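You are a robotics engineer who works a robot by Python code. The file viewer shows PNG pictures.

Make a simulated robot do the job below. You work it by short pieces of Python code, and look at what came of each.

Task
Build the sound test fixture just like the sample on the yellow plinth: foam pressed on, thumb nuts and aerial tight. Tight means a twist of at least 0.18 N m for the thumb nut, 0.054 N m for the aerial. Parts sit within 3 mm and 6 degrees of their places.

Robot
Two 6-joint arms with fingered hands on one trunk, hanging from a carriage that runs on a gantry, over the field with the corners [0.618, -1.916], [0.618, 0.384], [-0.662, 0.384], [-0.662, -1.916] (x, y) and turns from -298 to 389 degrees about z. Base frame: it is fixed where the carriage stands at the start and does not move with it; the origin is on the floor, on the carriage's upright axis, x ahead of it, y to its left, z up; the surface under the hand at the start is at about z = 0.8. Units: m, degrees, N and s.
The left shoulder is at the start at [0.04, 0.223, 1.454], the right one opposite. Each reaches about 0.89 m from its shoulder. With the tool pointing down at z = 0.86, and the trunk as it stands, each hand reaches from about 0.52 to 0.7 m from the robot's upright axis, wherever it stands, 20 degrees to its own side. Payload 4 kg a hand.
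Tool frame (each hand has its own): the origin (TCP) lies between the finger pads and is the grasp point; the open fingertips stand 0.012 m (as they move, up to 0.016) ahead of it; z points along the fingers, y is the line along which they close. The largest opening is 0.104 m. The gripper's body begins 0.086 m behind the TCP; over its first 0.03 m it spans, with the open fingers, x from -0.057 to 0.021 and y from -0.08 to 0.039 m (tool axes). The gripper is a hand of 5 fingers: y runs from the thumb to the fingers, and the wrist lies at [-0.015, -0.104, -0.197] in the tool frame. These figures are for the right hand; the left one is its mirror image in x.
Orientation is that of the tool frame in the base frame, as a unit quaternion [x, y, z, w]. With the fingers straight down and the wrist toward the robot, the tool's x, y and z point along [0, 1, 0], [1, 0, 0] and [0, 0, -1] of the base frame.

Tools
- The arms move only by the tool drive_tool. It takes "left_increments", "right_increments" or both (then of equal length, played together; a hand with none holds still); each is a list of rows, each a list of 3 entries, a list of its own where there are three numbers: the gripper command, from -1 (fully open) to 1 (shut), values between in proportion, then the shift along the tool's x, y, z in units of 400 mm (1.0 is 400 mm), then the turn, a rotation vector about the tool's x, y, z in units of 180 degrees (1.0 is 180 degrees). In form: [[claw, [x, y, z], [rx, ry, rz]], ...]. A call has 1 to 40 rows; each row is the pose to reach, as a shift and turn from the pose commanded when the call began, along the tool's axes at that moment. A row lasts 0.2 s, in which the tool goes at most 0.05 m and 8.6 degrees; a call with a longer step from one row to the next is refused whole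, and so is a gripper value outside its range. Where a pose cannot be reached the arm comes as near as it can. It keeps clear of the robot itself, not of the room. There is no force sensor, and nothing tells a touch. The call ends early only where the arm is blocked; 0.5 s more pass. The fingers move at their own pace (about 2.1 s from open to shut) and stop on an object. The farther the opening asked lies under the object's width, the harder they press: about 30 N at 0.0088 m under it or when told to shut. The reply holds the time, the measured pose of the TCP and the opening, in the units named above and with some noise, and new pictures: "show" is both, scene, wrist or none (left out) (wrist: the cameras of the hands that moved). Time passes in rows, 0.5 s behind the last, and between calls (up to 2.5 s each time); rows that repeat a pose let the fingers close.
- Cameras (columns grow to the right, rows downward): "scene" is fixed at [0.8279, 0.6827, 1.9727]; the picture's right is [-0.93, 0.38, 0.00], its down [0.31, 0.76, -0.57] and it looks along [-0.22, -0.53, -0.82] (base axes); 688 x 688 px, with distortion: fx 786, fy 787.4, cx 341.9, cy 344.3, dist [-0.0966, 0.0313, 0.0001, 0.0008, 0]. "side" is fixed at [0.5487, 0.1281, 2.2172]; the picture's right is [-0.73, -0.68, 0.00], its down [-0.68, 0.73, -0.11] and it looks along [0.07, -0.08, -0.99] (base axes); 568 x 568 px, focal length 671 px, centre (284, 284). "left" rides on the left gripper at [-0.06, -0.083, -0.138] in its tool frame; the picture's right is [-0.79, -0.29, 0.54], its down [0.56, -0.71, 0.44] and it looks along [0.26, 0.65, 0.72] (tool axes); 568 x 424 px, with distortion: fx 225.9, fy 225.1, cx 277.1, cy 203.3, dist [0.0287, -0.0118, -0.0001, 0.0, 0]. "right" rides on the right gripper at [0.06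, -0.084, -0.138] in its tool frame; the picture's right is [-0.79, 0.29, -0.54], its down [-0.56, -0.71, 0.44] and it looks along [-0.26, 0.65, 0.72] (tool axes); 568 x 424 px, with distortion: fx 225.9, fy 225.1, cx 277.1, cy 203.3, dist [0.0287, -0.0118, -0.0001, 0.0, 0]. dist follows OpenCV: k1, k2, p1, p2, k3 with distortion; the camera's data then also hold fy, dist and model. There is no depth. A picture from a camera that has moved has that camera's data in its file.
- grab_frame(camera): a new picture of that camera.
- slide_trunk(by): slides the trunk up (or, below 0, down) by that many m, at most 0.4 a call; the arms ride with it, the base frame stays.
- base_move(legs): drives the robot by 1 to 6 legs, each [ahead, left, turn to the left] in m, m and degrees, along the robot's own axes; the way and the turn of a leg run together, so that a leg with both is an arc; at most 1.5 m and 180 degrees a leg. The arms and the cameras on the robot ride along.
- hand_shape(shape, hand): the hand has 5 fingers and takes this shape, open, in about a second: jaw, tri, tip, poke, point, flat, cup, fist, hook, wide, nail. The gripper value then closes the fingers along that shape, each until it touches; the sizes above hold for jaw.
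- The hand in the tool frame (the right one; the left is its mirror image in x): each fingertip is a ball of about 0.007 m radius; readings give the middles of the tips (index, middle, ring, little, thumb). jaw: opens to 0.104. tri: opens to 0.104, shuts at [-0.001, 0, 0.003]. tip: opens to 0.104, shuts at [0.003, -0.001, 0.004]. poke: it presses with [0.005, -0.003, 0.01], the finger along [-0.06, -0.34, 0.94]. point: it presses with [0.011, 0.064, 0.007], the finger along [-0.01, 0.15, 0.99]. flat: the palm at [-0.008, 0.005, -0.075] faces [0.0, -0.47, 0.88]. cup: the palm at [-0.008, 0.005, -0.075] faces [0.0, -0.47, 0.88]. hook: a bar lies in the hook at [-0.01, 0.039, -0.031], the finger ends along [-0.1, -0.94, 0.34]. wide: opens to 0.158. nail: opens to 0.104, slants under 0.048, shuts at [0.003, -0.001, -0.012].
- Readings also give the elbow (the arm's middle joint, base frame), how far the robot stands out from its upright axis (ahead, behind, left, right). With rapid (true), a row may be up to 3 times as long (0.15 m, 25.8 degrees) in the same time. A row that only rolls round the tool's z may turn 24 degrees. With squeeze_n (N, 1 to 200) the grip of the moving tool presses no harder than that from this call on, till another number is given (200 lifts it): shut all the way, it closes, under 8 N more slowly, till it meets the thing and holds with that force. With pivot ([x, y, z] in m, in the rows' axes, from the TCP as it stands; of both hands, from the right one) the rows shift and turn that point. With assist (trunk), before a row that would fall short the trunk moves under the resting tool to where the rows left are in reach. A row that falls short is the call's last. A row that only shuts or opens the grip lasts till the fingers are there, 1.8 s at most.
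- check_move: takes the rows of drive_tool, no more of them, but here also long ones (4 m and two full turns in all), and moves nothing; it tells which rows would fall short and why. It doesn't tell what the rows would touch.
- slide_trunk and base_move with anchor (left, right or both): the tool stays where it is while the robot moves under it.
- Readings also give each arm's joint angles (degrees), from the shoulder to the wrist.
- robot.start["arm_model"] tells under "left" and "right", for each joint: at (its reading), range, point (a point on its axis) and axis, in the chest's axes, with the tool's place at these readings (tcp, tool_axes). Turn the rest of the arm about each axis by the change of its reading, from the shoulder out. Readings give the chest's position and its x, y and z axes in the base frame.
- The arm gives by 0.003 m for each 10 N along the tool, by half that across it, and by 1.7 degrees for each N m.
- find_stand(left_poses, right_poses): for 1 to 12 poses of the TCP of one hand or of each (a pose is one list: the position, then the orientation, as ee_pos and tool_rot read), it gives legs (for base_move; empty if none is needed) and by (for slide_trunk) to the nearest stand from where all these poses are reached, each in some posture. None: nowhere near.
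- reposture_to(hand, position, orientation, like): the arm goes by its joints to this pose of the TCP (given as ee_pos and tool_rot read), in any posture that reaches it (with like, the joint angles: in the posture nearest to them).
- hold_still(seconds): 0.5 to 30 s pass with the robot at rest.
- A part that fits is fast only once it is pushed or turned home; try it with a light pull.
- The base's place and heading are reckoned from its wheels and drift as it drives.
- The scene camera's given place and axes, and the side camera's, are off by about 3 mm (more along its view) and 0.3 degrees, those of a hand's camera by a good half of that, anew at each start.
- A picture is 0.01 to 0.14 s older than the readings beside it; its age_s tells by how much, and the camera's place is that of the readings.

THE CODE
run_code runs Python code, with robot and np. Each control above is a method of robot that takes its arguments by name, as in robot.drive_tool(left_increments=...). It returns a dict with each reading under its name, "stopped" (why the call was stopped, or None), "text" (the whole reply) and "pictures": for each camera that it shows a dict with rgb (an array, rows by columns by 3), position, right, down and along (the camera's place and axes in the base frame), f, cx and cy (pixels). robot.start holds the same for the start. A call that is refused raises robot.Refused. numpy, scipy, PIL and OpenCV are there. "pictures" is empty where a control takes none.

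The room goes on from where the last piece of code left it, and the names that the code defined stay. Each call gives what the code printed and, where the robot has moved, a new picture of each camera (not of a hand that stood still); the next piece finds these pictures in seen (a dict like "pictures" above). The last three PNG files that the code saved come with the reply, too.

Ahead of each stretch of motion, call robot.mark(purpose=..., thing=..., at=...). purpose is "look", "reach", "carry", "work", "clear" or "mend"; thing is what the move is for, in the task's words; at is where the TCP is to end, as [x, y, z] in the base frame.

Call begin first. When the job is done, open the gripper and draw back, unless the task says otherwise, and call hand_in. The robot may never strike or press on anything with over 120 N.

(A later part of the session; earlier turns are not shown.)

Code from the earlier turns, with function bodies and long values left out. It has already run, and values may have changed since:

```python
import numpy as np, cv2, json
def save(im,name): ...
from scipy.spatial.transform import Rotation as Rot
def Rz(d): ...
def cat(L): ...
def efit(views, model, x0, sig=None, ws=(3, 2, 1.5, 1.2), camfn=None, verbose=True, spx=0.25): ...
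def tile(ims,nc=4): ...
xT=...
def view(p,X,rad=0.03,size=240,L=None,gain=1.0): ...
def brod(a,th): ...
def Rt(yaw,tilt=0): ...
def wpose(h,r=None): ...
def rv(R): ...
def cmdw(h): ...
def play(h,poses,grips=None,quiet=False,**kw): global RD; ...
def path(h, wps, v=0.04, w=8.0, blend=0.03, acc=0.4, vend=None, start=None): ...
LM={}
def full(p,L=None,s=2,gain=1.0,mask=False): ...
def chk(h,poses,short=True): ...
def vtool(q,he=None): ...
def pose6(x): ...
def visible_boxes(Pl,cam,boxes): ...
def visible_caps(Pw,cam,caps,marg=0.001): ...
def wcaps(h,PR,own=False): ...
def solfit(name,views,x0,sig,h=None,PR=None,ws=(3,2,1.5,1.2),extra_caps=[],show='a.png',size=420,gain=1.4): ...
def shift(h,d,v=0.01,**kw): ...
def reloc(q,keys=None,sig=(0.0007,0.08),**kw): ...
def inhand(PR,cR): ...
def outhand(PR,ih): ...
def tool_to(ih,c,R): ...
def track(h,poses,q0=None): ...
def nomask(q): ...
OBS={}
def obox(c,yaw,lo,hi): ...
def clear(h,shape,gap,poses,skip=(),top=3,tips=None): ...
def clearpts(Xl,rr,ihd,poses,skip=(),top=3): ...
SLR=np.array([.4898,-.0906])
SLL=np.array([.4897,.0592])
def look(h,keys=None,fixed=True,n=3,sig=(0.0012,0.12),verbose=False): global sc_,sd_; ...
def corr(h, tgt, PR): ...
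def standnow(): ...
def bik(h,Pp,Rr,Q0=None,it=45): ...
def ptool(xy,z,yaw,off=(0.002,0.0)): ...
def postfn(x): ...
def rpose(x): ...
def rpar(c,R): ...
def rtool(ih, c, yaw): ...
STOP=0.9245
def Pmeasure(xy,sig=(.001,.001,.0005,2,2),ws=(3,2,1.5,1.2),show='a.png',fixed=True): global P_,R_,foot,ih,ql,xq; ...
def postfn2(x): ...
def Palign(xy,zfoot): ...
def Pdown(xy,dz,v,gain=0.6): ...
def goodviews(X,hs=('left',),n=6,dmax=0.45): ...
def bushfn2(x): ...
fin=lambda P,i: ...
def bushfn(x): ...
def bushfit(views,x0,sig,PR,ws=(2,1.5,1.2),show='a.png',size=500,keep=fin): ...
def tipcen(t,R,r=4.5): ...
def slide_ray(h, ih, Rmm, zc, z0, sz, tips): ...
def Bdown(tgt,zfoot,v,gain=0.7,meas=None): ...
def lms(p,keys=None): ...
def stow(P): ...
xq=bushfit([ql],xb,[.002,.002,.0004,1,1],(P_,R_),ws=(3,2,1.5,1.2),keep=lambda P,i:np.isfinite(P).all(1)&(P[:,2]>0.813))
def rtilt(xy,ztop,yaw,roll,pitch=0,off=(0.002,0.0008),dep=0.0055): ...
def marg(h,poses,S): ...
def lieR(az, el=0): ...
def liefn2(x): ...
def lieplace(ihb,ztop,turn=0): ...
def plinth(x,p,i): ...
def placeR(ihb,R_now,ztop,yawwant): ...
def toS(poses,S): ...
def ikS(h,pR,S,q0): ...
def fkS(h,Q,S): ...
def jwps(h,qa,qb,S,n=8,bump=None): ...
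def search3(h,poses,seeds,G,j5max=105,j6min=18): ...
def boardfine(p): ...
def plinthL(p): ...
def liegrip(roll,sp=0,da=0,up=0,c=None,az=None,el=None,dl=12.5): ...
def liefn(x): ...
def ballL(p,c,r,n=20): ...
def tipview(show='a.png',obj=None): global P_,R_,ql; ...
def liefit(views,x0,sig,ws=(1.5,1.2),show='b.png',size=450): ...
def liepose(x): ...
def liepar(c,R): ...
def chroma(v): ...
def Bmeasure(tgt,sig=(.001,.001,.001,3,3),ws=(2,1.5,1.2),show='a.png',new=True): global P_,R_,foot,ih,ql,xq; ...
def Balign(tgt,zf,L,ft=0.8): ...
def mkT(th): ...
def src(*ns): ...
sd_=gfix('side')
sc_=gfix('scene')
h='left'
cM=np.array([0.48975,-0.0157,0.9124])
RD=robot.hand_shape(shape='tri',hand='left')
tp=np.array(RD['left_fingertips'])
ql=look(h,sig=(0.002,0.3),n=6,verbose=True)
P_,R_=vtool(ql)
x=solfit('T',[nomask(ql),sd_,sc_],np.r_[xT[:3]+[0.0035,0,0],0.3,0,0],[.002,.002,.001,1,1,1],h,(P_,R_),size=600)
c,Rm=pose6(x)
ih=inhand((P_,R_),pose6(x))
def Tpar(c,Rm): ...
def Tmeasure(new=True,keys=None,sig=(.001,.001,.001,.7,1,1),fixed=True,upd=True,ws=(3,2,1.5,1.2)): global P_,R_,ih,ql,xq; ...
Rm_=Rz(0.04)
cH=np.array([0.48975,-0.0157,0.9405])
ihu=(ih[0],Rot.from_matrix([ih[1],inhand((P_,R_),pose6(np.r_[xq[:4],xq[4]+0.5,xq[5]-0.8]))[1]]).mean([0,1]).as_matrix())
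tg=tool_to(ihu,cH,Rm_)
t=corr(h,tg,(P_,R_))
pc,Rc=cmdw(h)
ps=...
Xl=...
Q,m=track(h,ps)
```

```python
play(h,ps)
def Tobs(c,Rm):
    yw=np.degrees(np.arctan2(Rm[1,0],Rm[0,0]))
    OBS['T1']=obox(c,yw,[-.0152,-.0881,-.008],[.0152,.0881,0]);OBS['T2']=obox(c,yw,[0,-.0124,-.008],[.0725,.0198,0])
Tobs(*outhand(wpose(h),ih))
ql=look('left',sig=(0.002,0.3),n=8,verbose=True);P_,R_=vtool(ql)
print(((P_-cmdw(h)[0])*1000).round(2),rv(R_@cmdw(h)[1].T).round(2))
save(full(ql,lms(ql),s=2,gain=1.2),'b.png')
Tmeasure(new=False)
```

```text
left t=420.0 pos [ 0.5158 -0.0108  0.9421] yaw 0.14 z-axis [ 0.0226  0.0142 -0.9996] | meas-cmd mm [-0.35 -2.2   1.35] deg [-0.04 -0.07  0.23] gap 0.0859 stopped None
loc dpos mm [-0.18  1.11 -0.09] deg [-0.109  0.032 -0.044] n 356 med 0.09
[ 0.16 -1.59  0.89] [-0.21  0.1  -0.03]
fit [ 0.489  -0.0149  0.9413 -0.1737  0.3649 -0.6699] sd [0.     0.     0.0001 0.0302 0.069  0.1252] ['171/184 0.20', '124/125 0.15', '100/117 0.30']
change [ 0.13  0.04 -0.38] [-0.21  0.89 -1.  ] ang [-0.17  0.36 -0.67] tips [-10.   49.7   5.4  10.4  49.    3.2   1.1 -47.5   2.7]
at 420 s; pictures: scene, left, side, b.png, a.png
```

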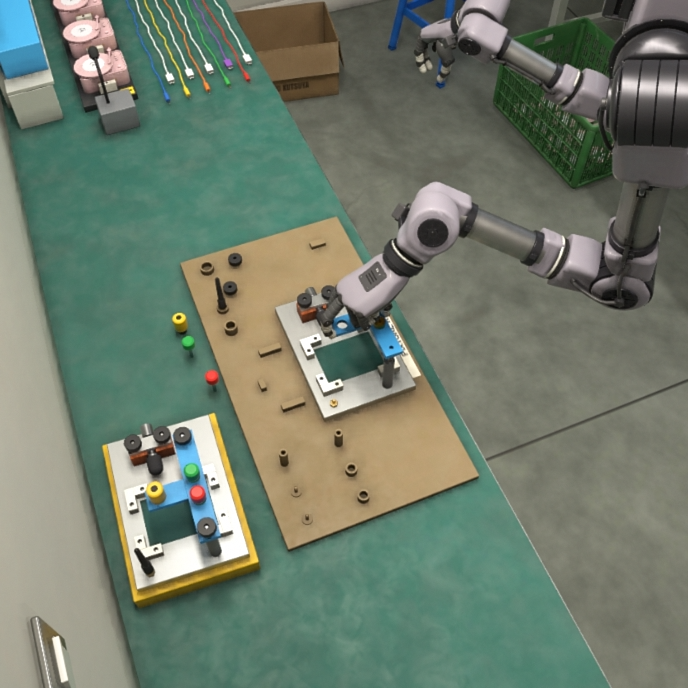

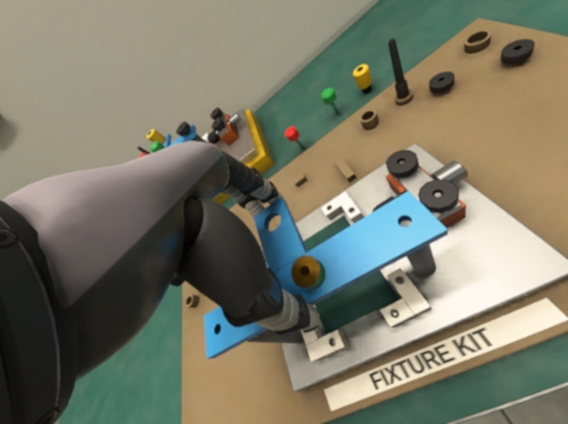

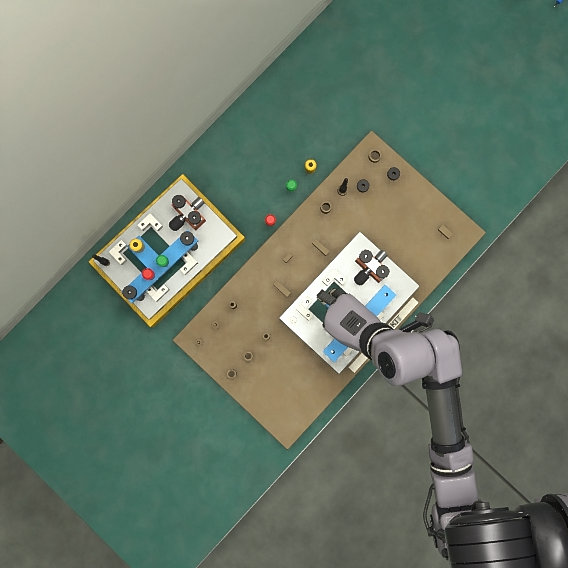

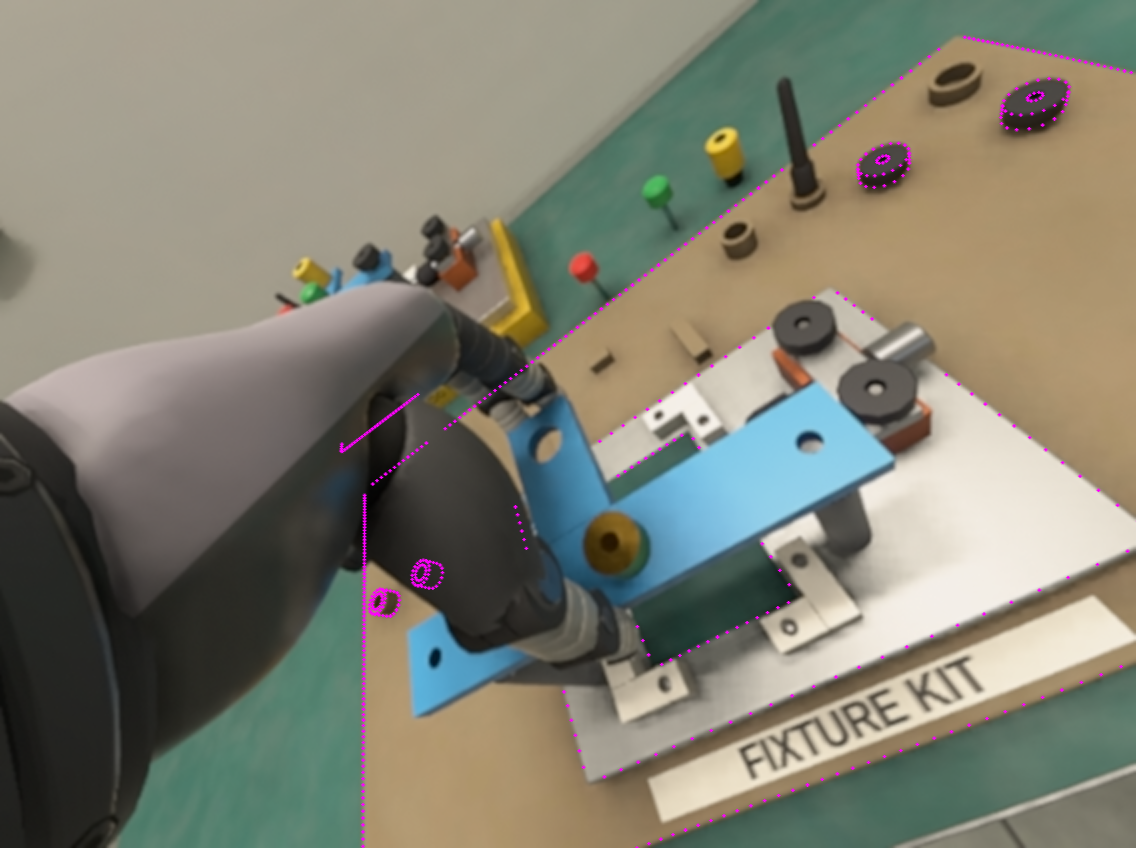

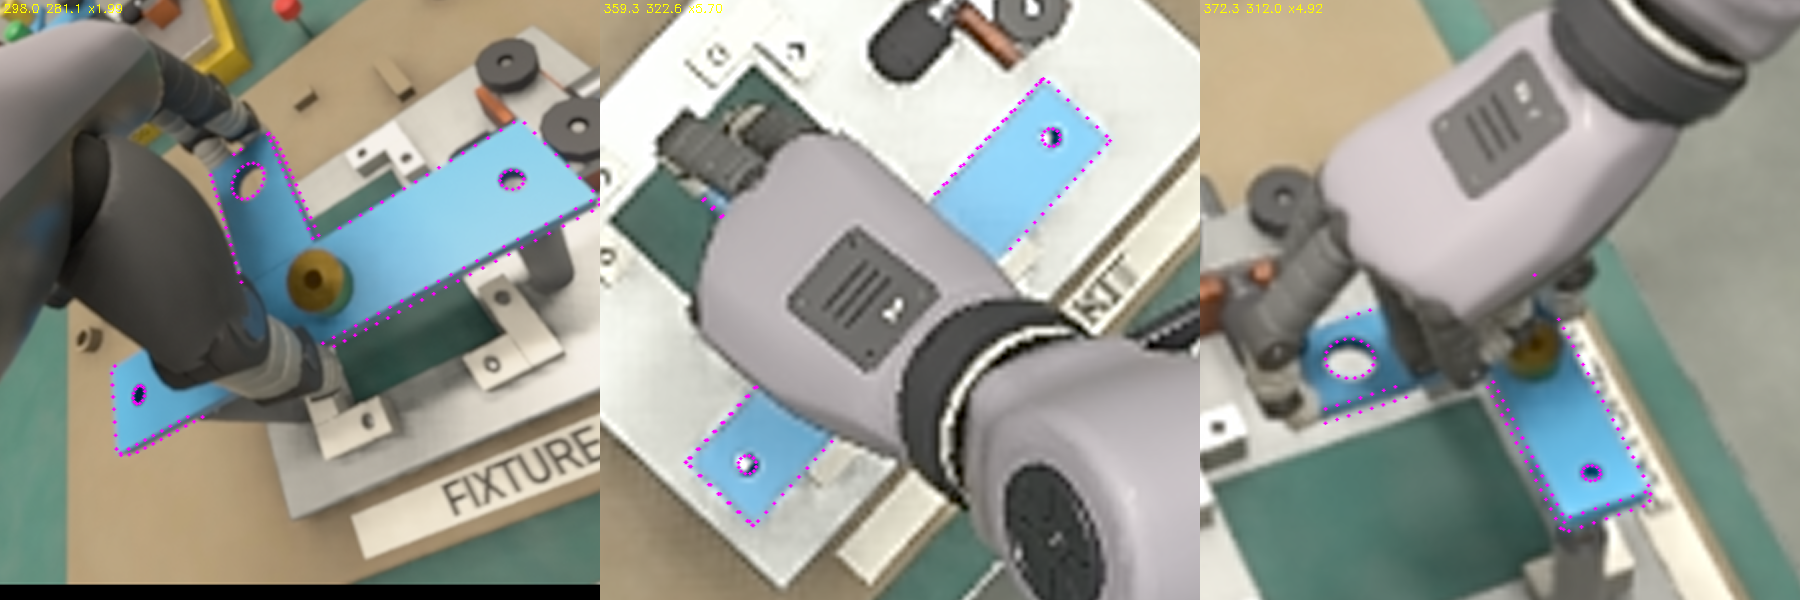

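```python
def Tfit(views,x0,sig,PR,ws=(2.5,1.5,1.2),show='a.png',size=600,th0=0.007,sth=0.002,h='left'):
    so=mkT(th0);Pl,Tl=cat(so['L']);fz=Pl[:,2]/th0
    c,R=pose6(x0);sel=[]
    for p in views:
        vis=visible_boxes(Pl,R.T@(p['position']-c),so['B'])
        if h: vis&=visible_caps(Pl@R.T+c,p['position'],wcaps(h,PR,own=p.get('h')==h),0.001)
        sel.append(vis)
    def md(x,p,i):
        c,R=pose6(x);P2=Pl.copy();P2[:,2]=fz*x[6];return [(P2[sel[i]]@R.T+c,Tl[sel[i]]@R.T)]
    x=efit(views,md,np.r_[x0[:6],th0],list(sig)+[sth],ws=ws)
    if show: save(tile([view(p,c,0.1,size,md(x,p,i),1.2) for i,p in enumerate(views)],3),show)
    return x,md
for th0 in(0.008,0.006):
    x,md=Tfit([nomask(ql),sd_,sc_],xq,(.001,.001,.001,.7,1,1),(P_,R_),th0=th0);print(x[6]*1000)
c,Rm=pose6(x)
save(tile([view(ql,c+[-0.015,-0.06,0],0.03,700,None,1.2),view(sc_,c+[0,0.075,-0.005],0.03,700,None,1.2)],2),'b.png')
def Terr(x,th=None):
    c,Rm=pose6(x);th=th or x[6]
    return np.array([c+Rm@[0,s*0.0749,-th]-np.r_[S[:2],STOP] for s,S in((-1,SLR),(1,SLL))])*1000
print(Terr(x).round(2))
```

```text
fit [ 0.489  -0.0149  0.9413 -0.1851  0.3283 -0.5718  0.0064] sd [0.     0.     0.0001 0.0277 0.0669 0.1202 0.0001] ['169/184 0.14', '123/124 0.13', '101/117 0.24']
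6.392443419550881
fit [ 0.489  -0.0149  0.9413 -0.1857  0.3271 -0.5653  0.0064] sd [0.     0.     0.0001 0.0278 0.0669 0.1207 0.0001] ['169/184 0.15', '123/124 0.13', '100/116 0.24']
6.381086164906269
[[-1.01  0.87  9.96]
 [-0.43  0.87 10.81]]
at 420 s; pictures: a.png, b.png
```

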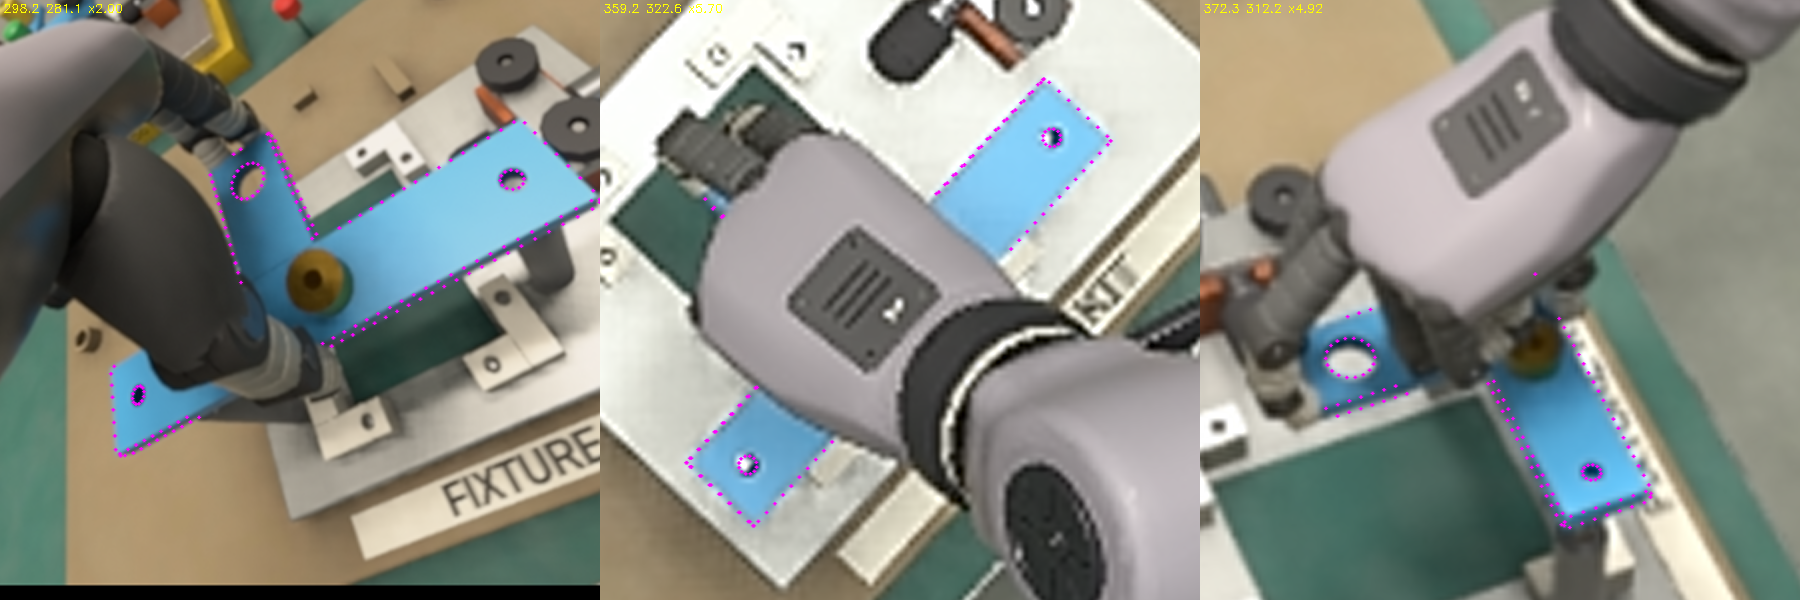

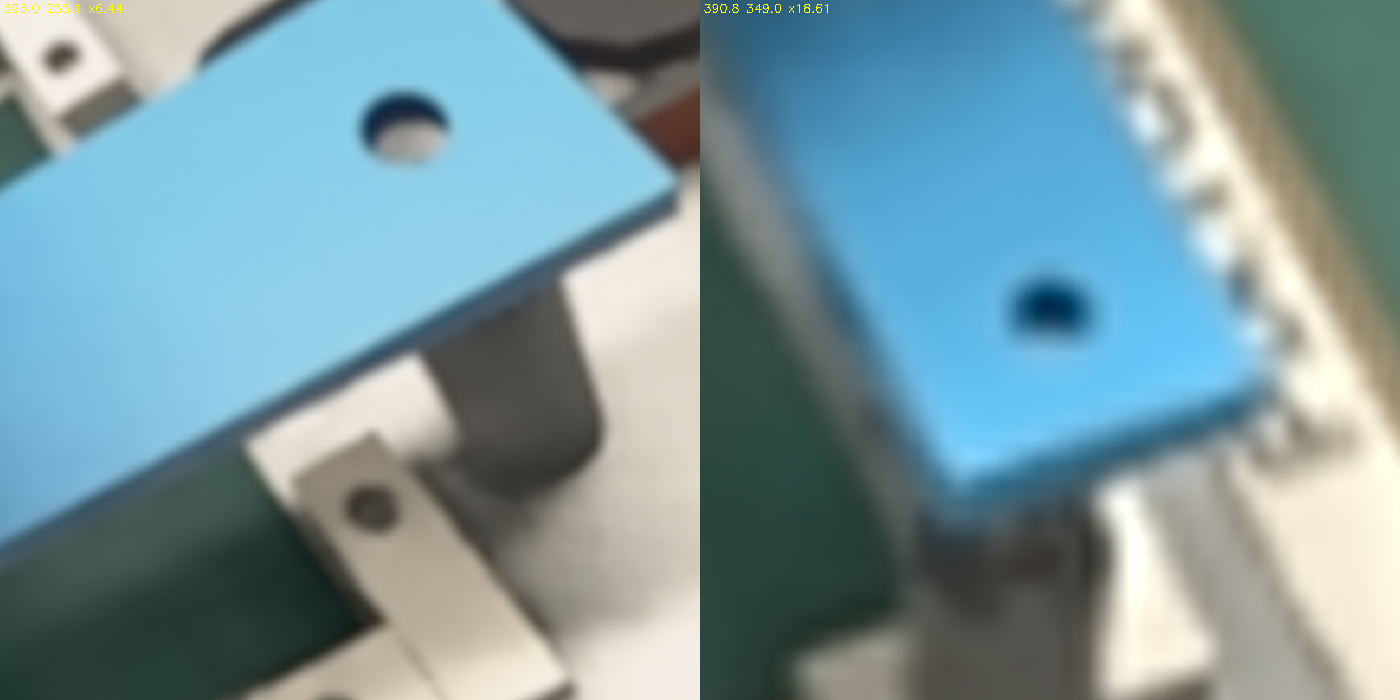

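```python
TH=0.0062
def Tmeas(sig=(.001,.001,.001,.7,1,1),n=8):
    global ql,P_,R_,xq,ih
    Tobs(*outhand(wpose('left'),ih))
    ql=look('left',sig=(0.002,0.3),n=n);P_,R_=vtool(ql)
    x0=Tpar(*outhand((P_,R_),ih))
    xq,_=Tfit([nomask(ql),sd_,sc_],x0,sig,(P_,R_),th0=TH,sth=1e-5)
    print('slip',((xq[:3]-x0[:3])*1000).round(2),(xq[3:6]-x0[3:]).round(2),'ang',xq[3:6].round(2),'holes-studs',Terr(xq).round(2).tolist(),'tips',np.array(RD['left_fingertips'])[[0,1,4]].ravel()*1000)
    ih=inhand((P_,R_),pose6(xq))
def Tdown(zb,v,gain=0.75,tilt=0.7):
    # underside to zb above the stud tops
    c,Rm=pose6(xq);cb=c+Rm@[0,0,-TH];tgt=np.array([0.48975,-0.0157,STOP+zb])
    dr=Rot.from_matrix(Rz(0.04)@Rm.T).as_rotvec()*[tilt,tilt,gain];dR=Rot.from_rotvec(dr).as_matrix()
    p,R=cmdw(h);arm=P_-cb;d=np.r_[(tgt-cb)[:2]*gain,0]+dR@arm-arm;dz=cb[2]-tgt[2];z0=cb[2]
    s=(p+d+[0,0,-0.0004],dR@R)
    play(h,[s]+path(h,[(p+d+[0,0,-dz],dR@R)],v=v,start=s),quiet=True);Tmeas()
    print('lag %.1f'%((dz-(z0-(xq[2]-TH)))*1000))
xq=x;ih=inhand((P_,R_),pose6(xq))
Tdown(0.002,0.004)
```

```text
fit [ 0.49   -0.016   0.9319  0.2675  0.0889 -0.5483  0.0062] sd [0.     0.     0.0001 0.0295 0.0701 0.1195 0.    ] ['163/184 0.13', '122/124 0.12', '105/117 0.26']
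slip [ 0.04 -0.56  0.05] [ 0.42 -0.2  -0.02] ang [ 0.27  0.09 -0.55] holes-studs [[0.6, -0.3, 1.1], [0.0, -0.3, 1.33]] tips [-10.   49.7   5.4  10.4  49.    3.2  -0.1 -47.6   2.7]
lag -0.8
at 421 s; pictures: scene, left, side, a.png
```

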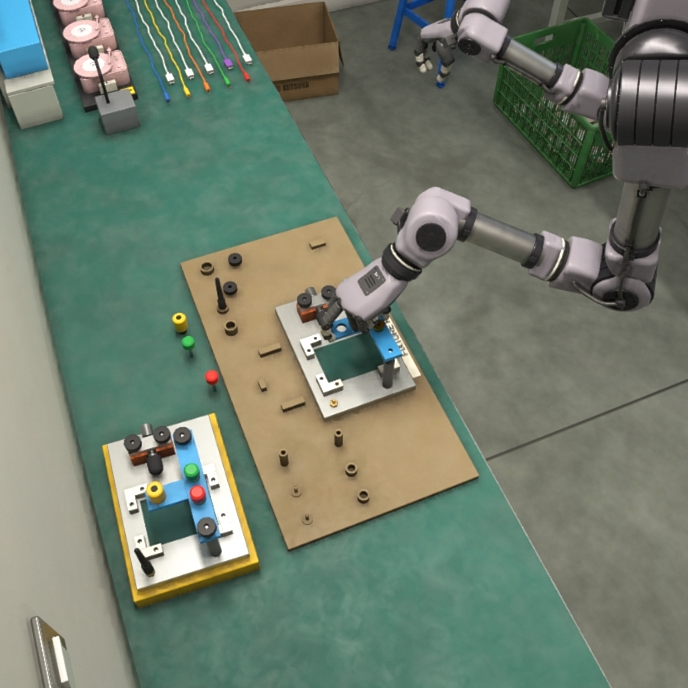

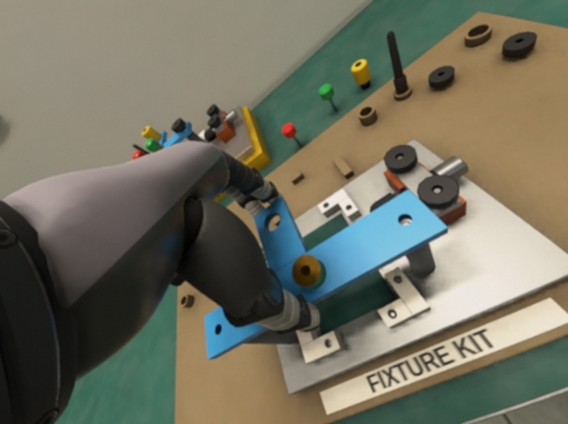

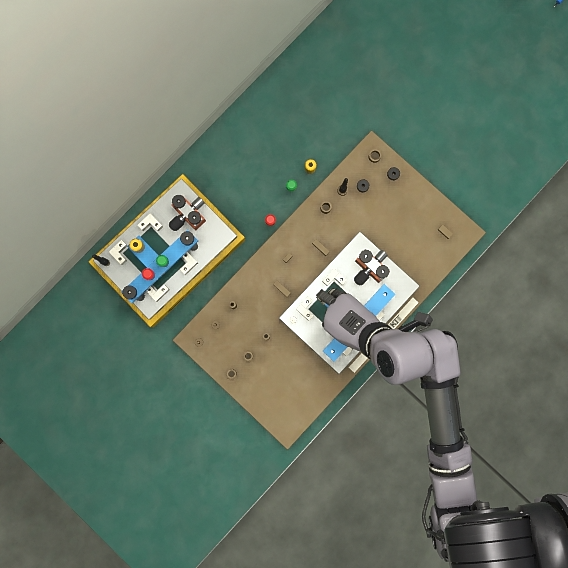

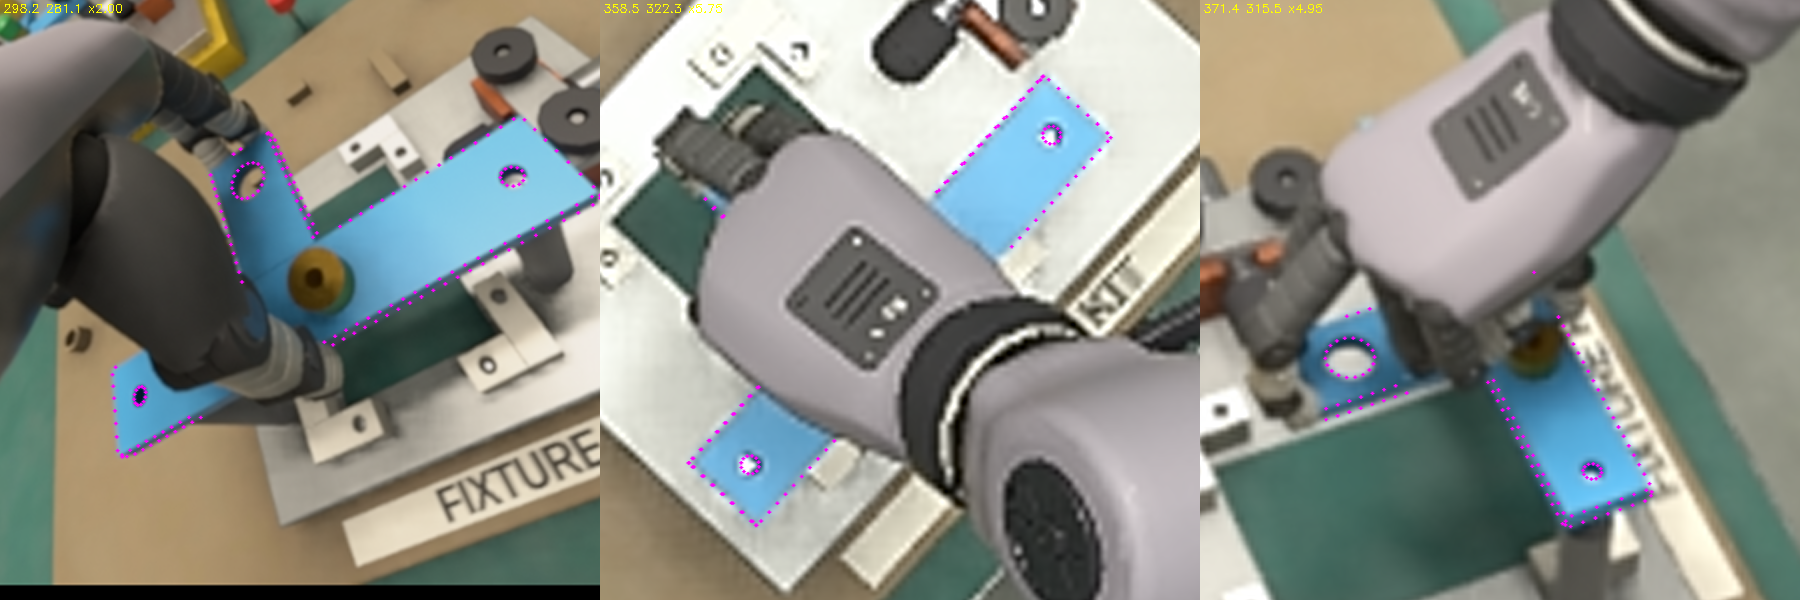

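```python
Tdown(-0.003,0.002,gain=0.5,tilt=0.3)
c,Rm=pose6(xq)
save(tile([view(ql,c+Rm@[0,-0.075,0],0.012,500,None,1.0),view(sc_,c+Rm@[0,0.075,0],0.02,500,None,1.0),view(sd_,c+Rm@[0,0.075,0],0.02,500,None,1.0)],3),'b.png')
```

```text
fit [ 0.4898 -0.0153  0.9275  0.2967 -0.0575  0.2778  0.0062] sd [0.     0.     0.0001 0.0291 0.0714 0.116  0.    ] ['167/182 0.16', '120/123 0.14', '104/115 0.20']
slip [-0.03 -0.09  0.03] [0.06 0.11 0.2 ] ang [ 0.3  -0.06  0.28] holes-studs [[0.38, 0.43, -3.08], [-0.3, 0.43, -3.23]] tips [-10.   49.7   5.4  10.4  49.    3.2  -0.1 -47.6   2.7]
lag -0.2
at 423 s; pictures: scene, left, side, a.png, b.png
```

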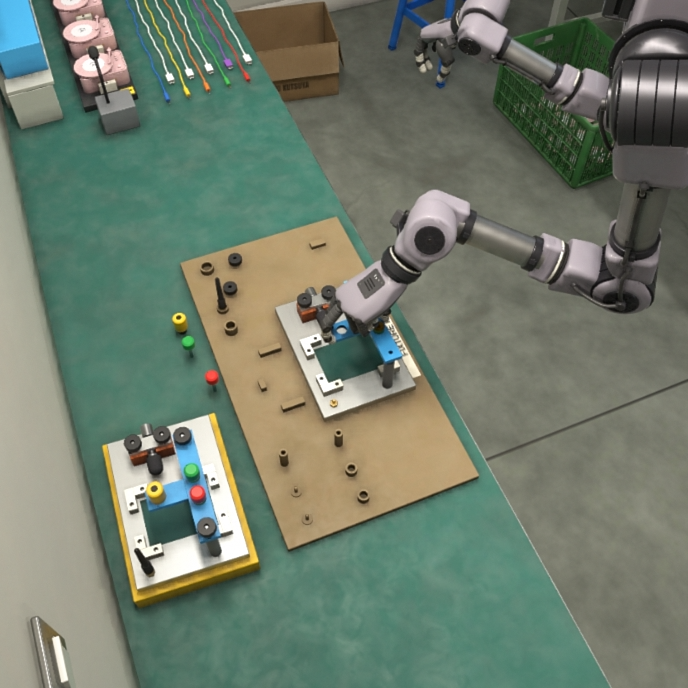

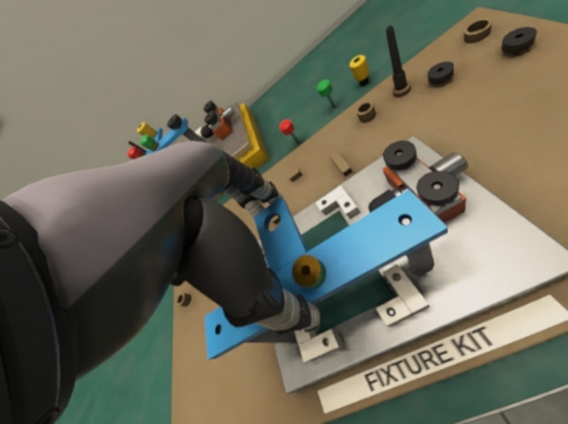

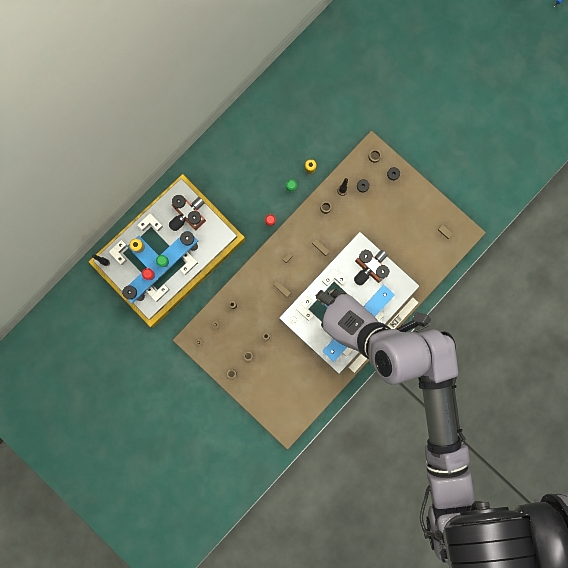

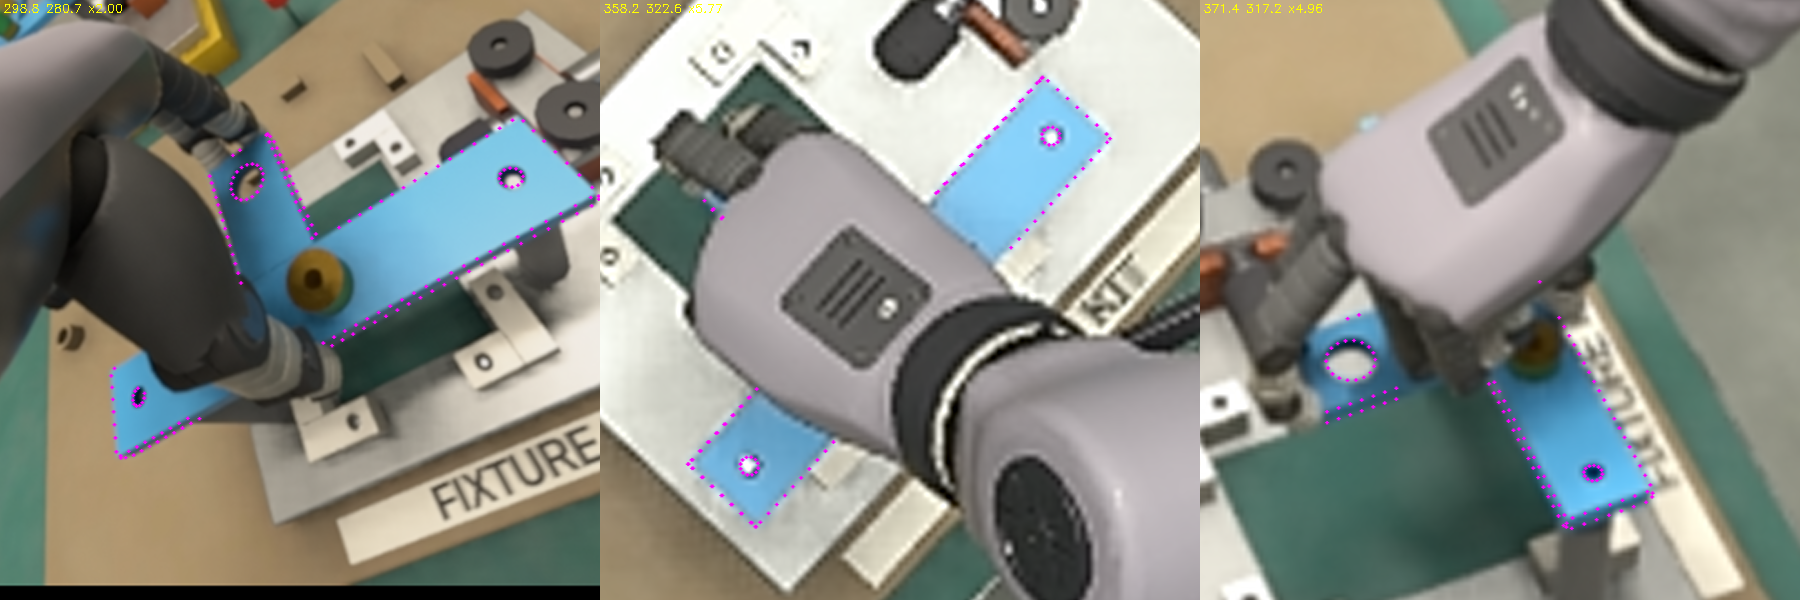

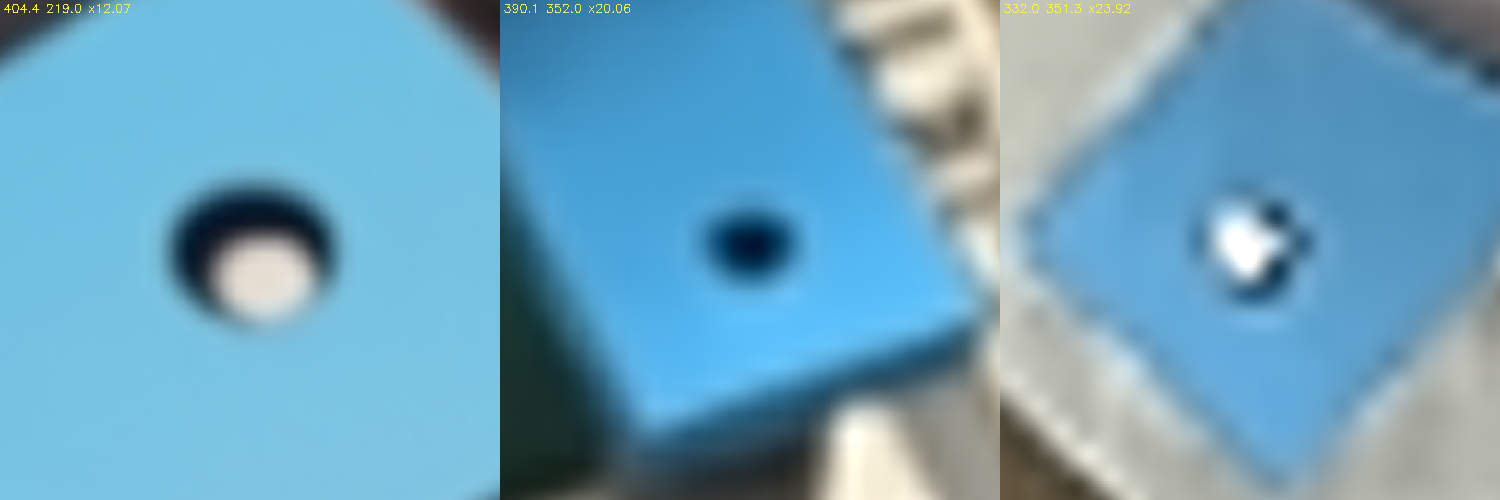

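```python
Tdown(-0.0200,0.004,gain=0.3,tilt=0.2)
c,Rm=pose6(xq);print(c)
save(tile([view(ql,c+Rm@[0,-0.075,0],0.03,500,None,1.0),view(sc_,c+Rm@[0,0.075,0],0.03,500,None,1.0),view(sd_,c+Rm@[0,0.075,0],0.03,500,None,1.0)],3),'b.png')
```

```text
fit [ 0.4896 -0.0158  0.9122  0.1006  0.1226  0.3629  0.0062] sd [0.     0.     0.0001 0.0298 0.0737 0.1224 0.    ] ['165/184 0.20', '123/123 0.12', '97/113 0.26']
slip [ 0.05  0.14 -0.02] [-0.17  0.18  0.09] ang [0.1  0.12 0.36] holes-studs [[-0.11, -0.04, -18.66], [-0.27, -0.04, -18.34]] tips [-10.   49.7   5.4  10.4  49.    3.2  -0.1 -47.6   2.7]
lag 1.5
[ 0.4896 -0.0158  0.9122]
at 424 s; pictures: scene, left, side, a.png, b.png
```

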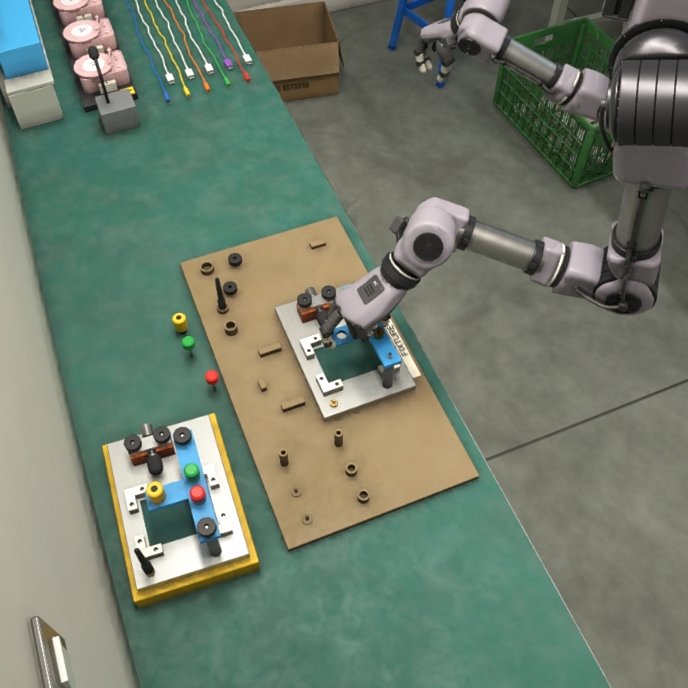

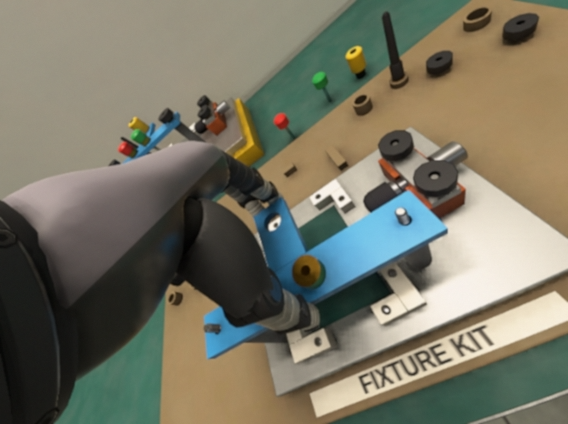

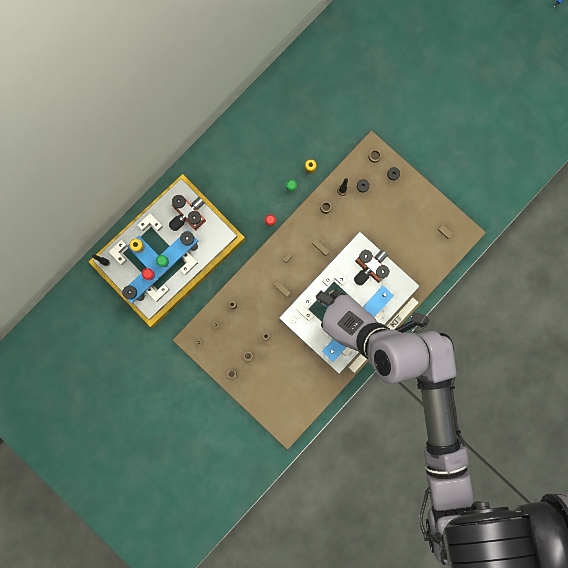

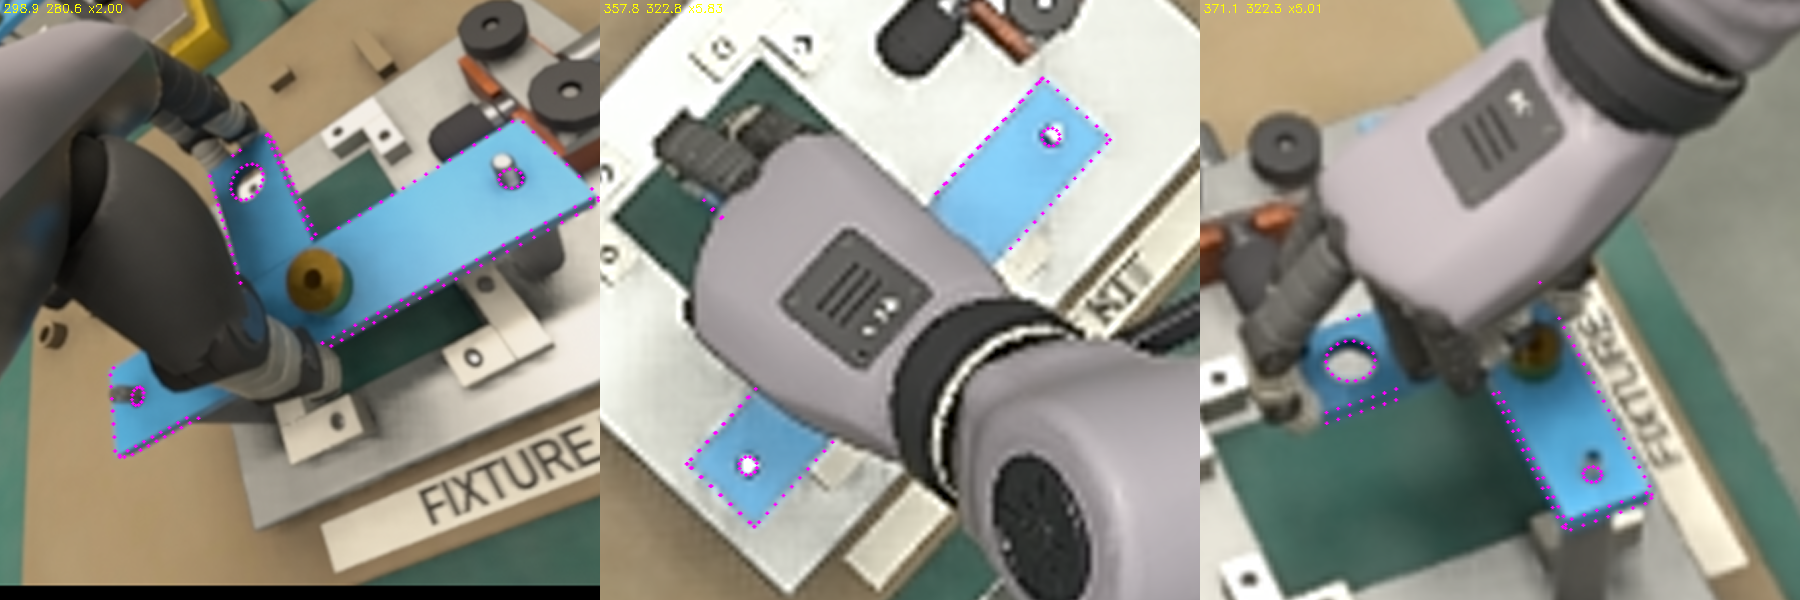

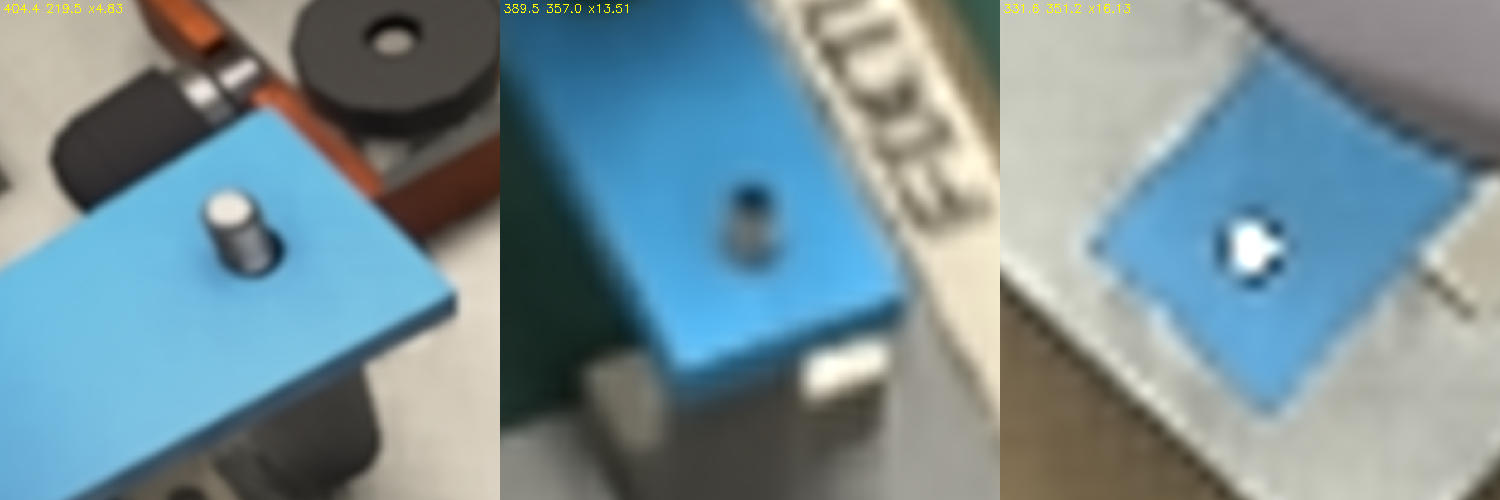

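```python
import time
xTm=xq.copy();print(xTm)
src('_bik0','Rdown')
def yawspan(h,xyz,G,y0,step=12,n=14,mmin=4):
    # contiguous yaw range about y0(body-relative) for every stand
    Rb=brod(np.array([0,0,1.]),np.radians(-G[:,2]));Pp=np.einsum('nij,nj->ni',Rb,np.array(xyz)-G[:,[0,1,3]])
    Rr=lambda a:np.repeat(Rt(a)[None],len(G),0)
    Q0,m0=bik(h,Pp,Rr(y0),it=40);out=[]
    for s in(-1,1):
        Q=Q0;ok=m0>=mmin;k=np.zeros(len(G))
        for i in range(1,n+1):
            Qn,m=bik(h,Pp,Rr(y0+s*i*step),Q,it=10);ok&=(m>=mmin)&(np.abs(Qn-Q).max(1)<32)&(np.abs(Qn[:,5])>14);k+=ok;Q=Qn
        out.append(y0+s*k*step+G[:,2])
    return np.array(out).T,m0
for hh in('left','right'): print(hh,[ (np.round(j['range'],0).tolist()) for j in robot.start['arm_model'][hh]['joints']] if 'joints' in robot.start['arm_model'][hh] else robot.start['arm_model'][hh])
S=standnow();print(S)
for y0 in(-40,0,40):
    print(y0,[yawspan('left',np.r_[s[:2],0.925],S[None],y0) for s in(SLR,SLL)])
print(yawspan('right',[0.522,-0.13,0.875],np.array([[0.04,0.05,40,1.4544]]),0))
```

```text
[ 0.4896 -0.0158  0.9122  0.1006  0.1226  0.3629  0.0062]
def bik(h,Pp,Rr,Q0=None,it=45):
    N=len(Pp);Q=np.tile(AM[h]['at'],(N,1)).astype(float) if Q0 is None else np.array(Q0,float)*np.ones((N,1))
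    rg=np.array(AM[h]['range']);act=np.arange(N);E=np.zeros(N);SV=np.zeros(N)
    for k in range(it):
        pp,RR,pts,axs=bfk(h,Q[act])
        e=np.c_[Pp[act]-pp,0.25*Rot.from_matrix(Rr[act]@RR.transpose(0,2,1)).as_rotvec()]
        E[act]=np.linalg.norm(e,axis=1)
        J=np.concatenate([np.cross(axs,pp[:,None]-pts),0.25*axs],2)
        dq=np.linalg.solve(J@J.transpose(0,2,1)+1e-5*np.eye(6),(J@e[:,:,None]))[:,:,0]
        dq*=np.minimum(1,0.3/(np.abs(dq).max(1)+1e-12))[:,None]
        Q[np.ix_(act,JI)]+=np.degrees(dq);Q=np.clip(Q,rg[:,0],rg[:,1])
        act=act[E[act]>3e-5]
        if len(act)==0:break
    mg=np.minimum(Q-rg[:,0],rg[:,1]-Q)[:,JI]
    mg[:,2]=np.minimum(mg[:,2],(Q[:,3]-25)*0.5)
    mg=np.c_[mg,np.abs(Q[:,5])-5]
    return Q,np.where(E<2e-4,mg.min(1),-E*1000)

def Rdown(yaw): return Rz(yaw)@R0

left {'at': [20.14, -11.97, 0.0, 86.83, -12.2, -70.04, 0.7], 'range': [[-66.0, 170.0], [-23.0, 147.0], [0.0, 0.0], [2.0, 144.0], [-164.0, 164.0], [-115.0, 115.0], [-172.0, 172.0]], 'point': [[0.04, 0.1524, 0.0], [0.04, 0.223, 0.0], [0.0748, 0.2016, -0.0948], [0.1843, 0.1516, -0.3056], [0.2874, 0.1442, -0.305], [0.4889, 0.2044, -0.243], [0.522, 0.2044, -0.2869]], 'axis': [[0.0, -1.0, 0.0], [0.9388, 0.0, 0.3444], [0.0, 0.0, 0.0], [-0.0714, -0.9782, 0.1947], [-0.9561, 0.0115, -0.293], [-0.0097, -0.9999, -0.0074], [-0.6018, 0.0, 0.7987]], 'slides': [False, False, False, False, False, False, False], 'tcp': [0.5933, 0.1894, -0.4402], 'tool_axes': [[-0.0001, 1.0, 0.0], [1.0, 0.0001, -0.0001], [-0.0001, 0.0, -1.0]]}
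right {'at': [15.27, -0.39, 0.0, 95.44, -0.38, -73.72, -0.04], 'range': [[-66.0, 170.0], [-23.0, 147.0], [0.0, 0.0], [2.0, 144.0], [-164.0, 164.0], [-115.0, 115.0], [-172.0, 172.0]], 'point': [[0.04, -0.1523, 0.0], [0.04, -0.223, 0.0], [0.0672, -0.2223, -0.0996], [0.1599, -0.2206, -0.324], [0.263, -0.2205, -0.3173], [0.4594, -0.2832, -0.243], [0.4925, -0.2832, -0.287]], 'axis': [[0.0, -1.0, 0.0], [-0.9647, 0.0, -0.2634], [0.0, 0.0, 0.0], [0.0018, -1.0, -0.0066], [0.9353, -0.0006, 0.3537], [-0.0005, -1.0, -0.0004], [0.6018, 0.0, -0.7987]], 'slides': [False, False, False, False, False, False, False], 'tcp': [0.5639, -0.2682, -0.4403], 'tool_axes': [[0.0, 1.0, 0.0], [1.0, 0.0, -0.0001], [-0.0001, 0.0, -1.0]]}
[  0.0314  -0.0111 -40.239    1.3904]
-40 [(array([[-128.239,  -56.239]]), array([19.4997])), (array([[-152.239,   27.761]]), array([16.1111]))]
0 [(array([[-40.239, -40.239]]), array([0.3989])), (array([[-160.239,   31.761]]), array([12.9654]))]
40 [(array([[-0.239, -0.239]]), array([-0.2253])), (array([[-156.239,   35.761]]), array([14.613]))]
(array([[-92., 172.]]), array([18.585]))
at 424 s; pictures: none, as the robot has not moved
```

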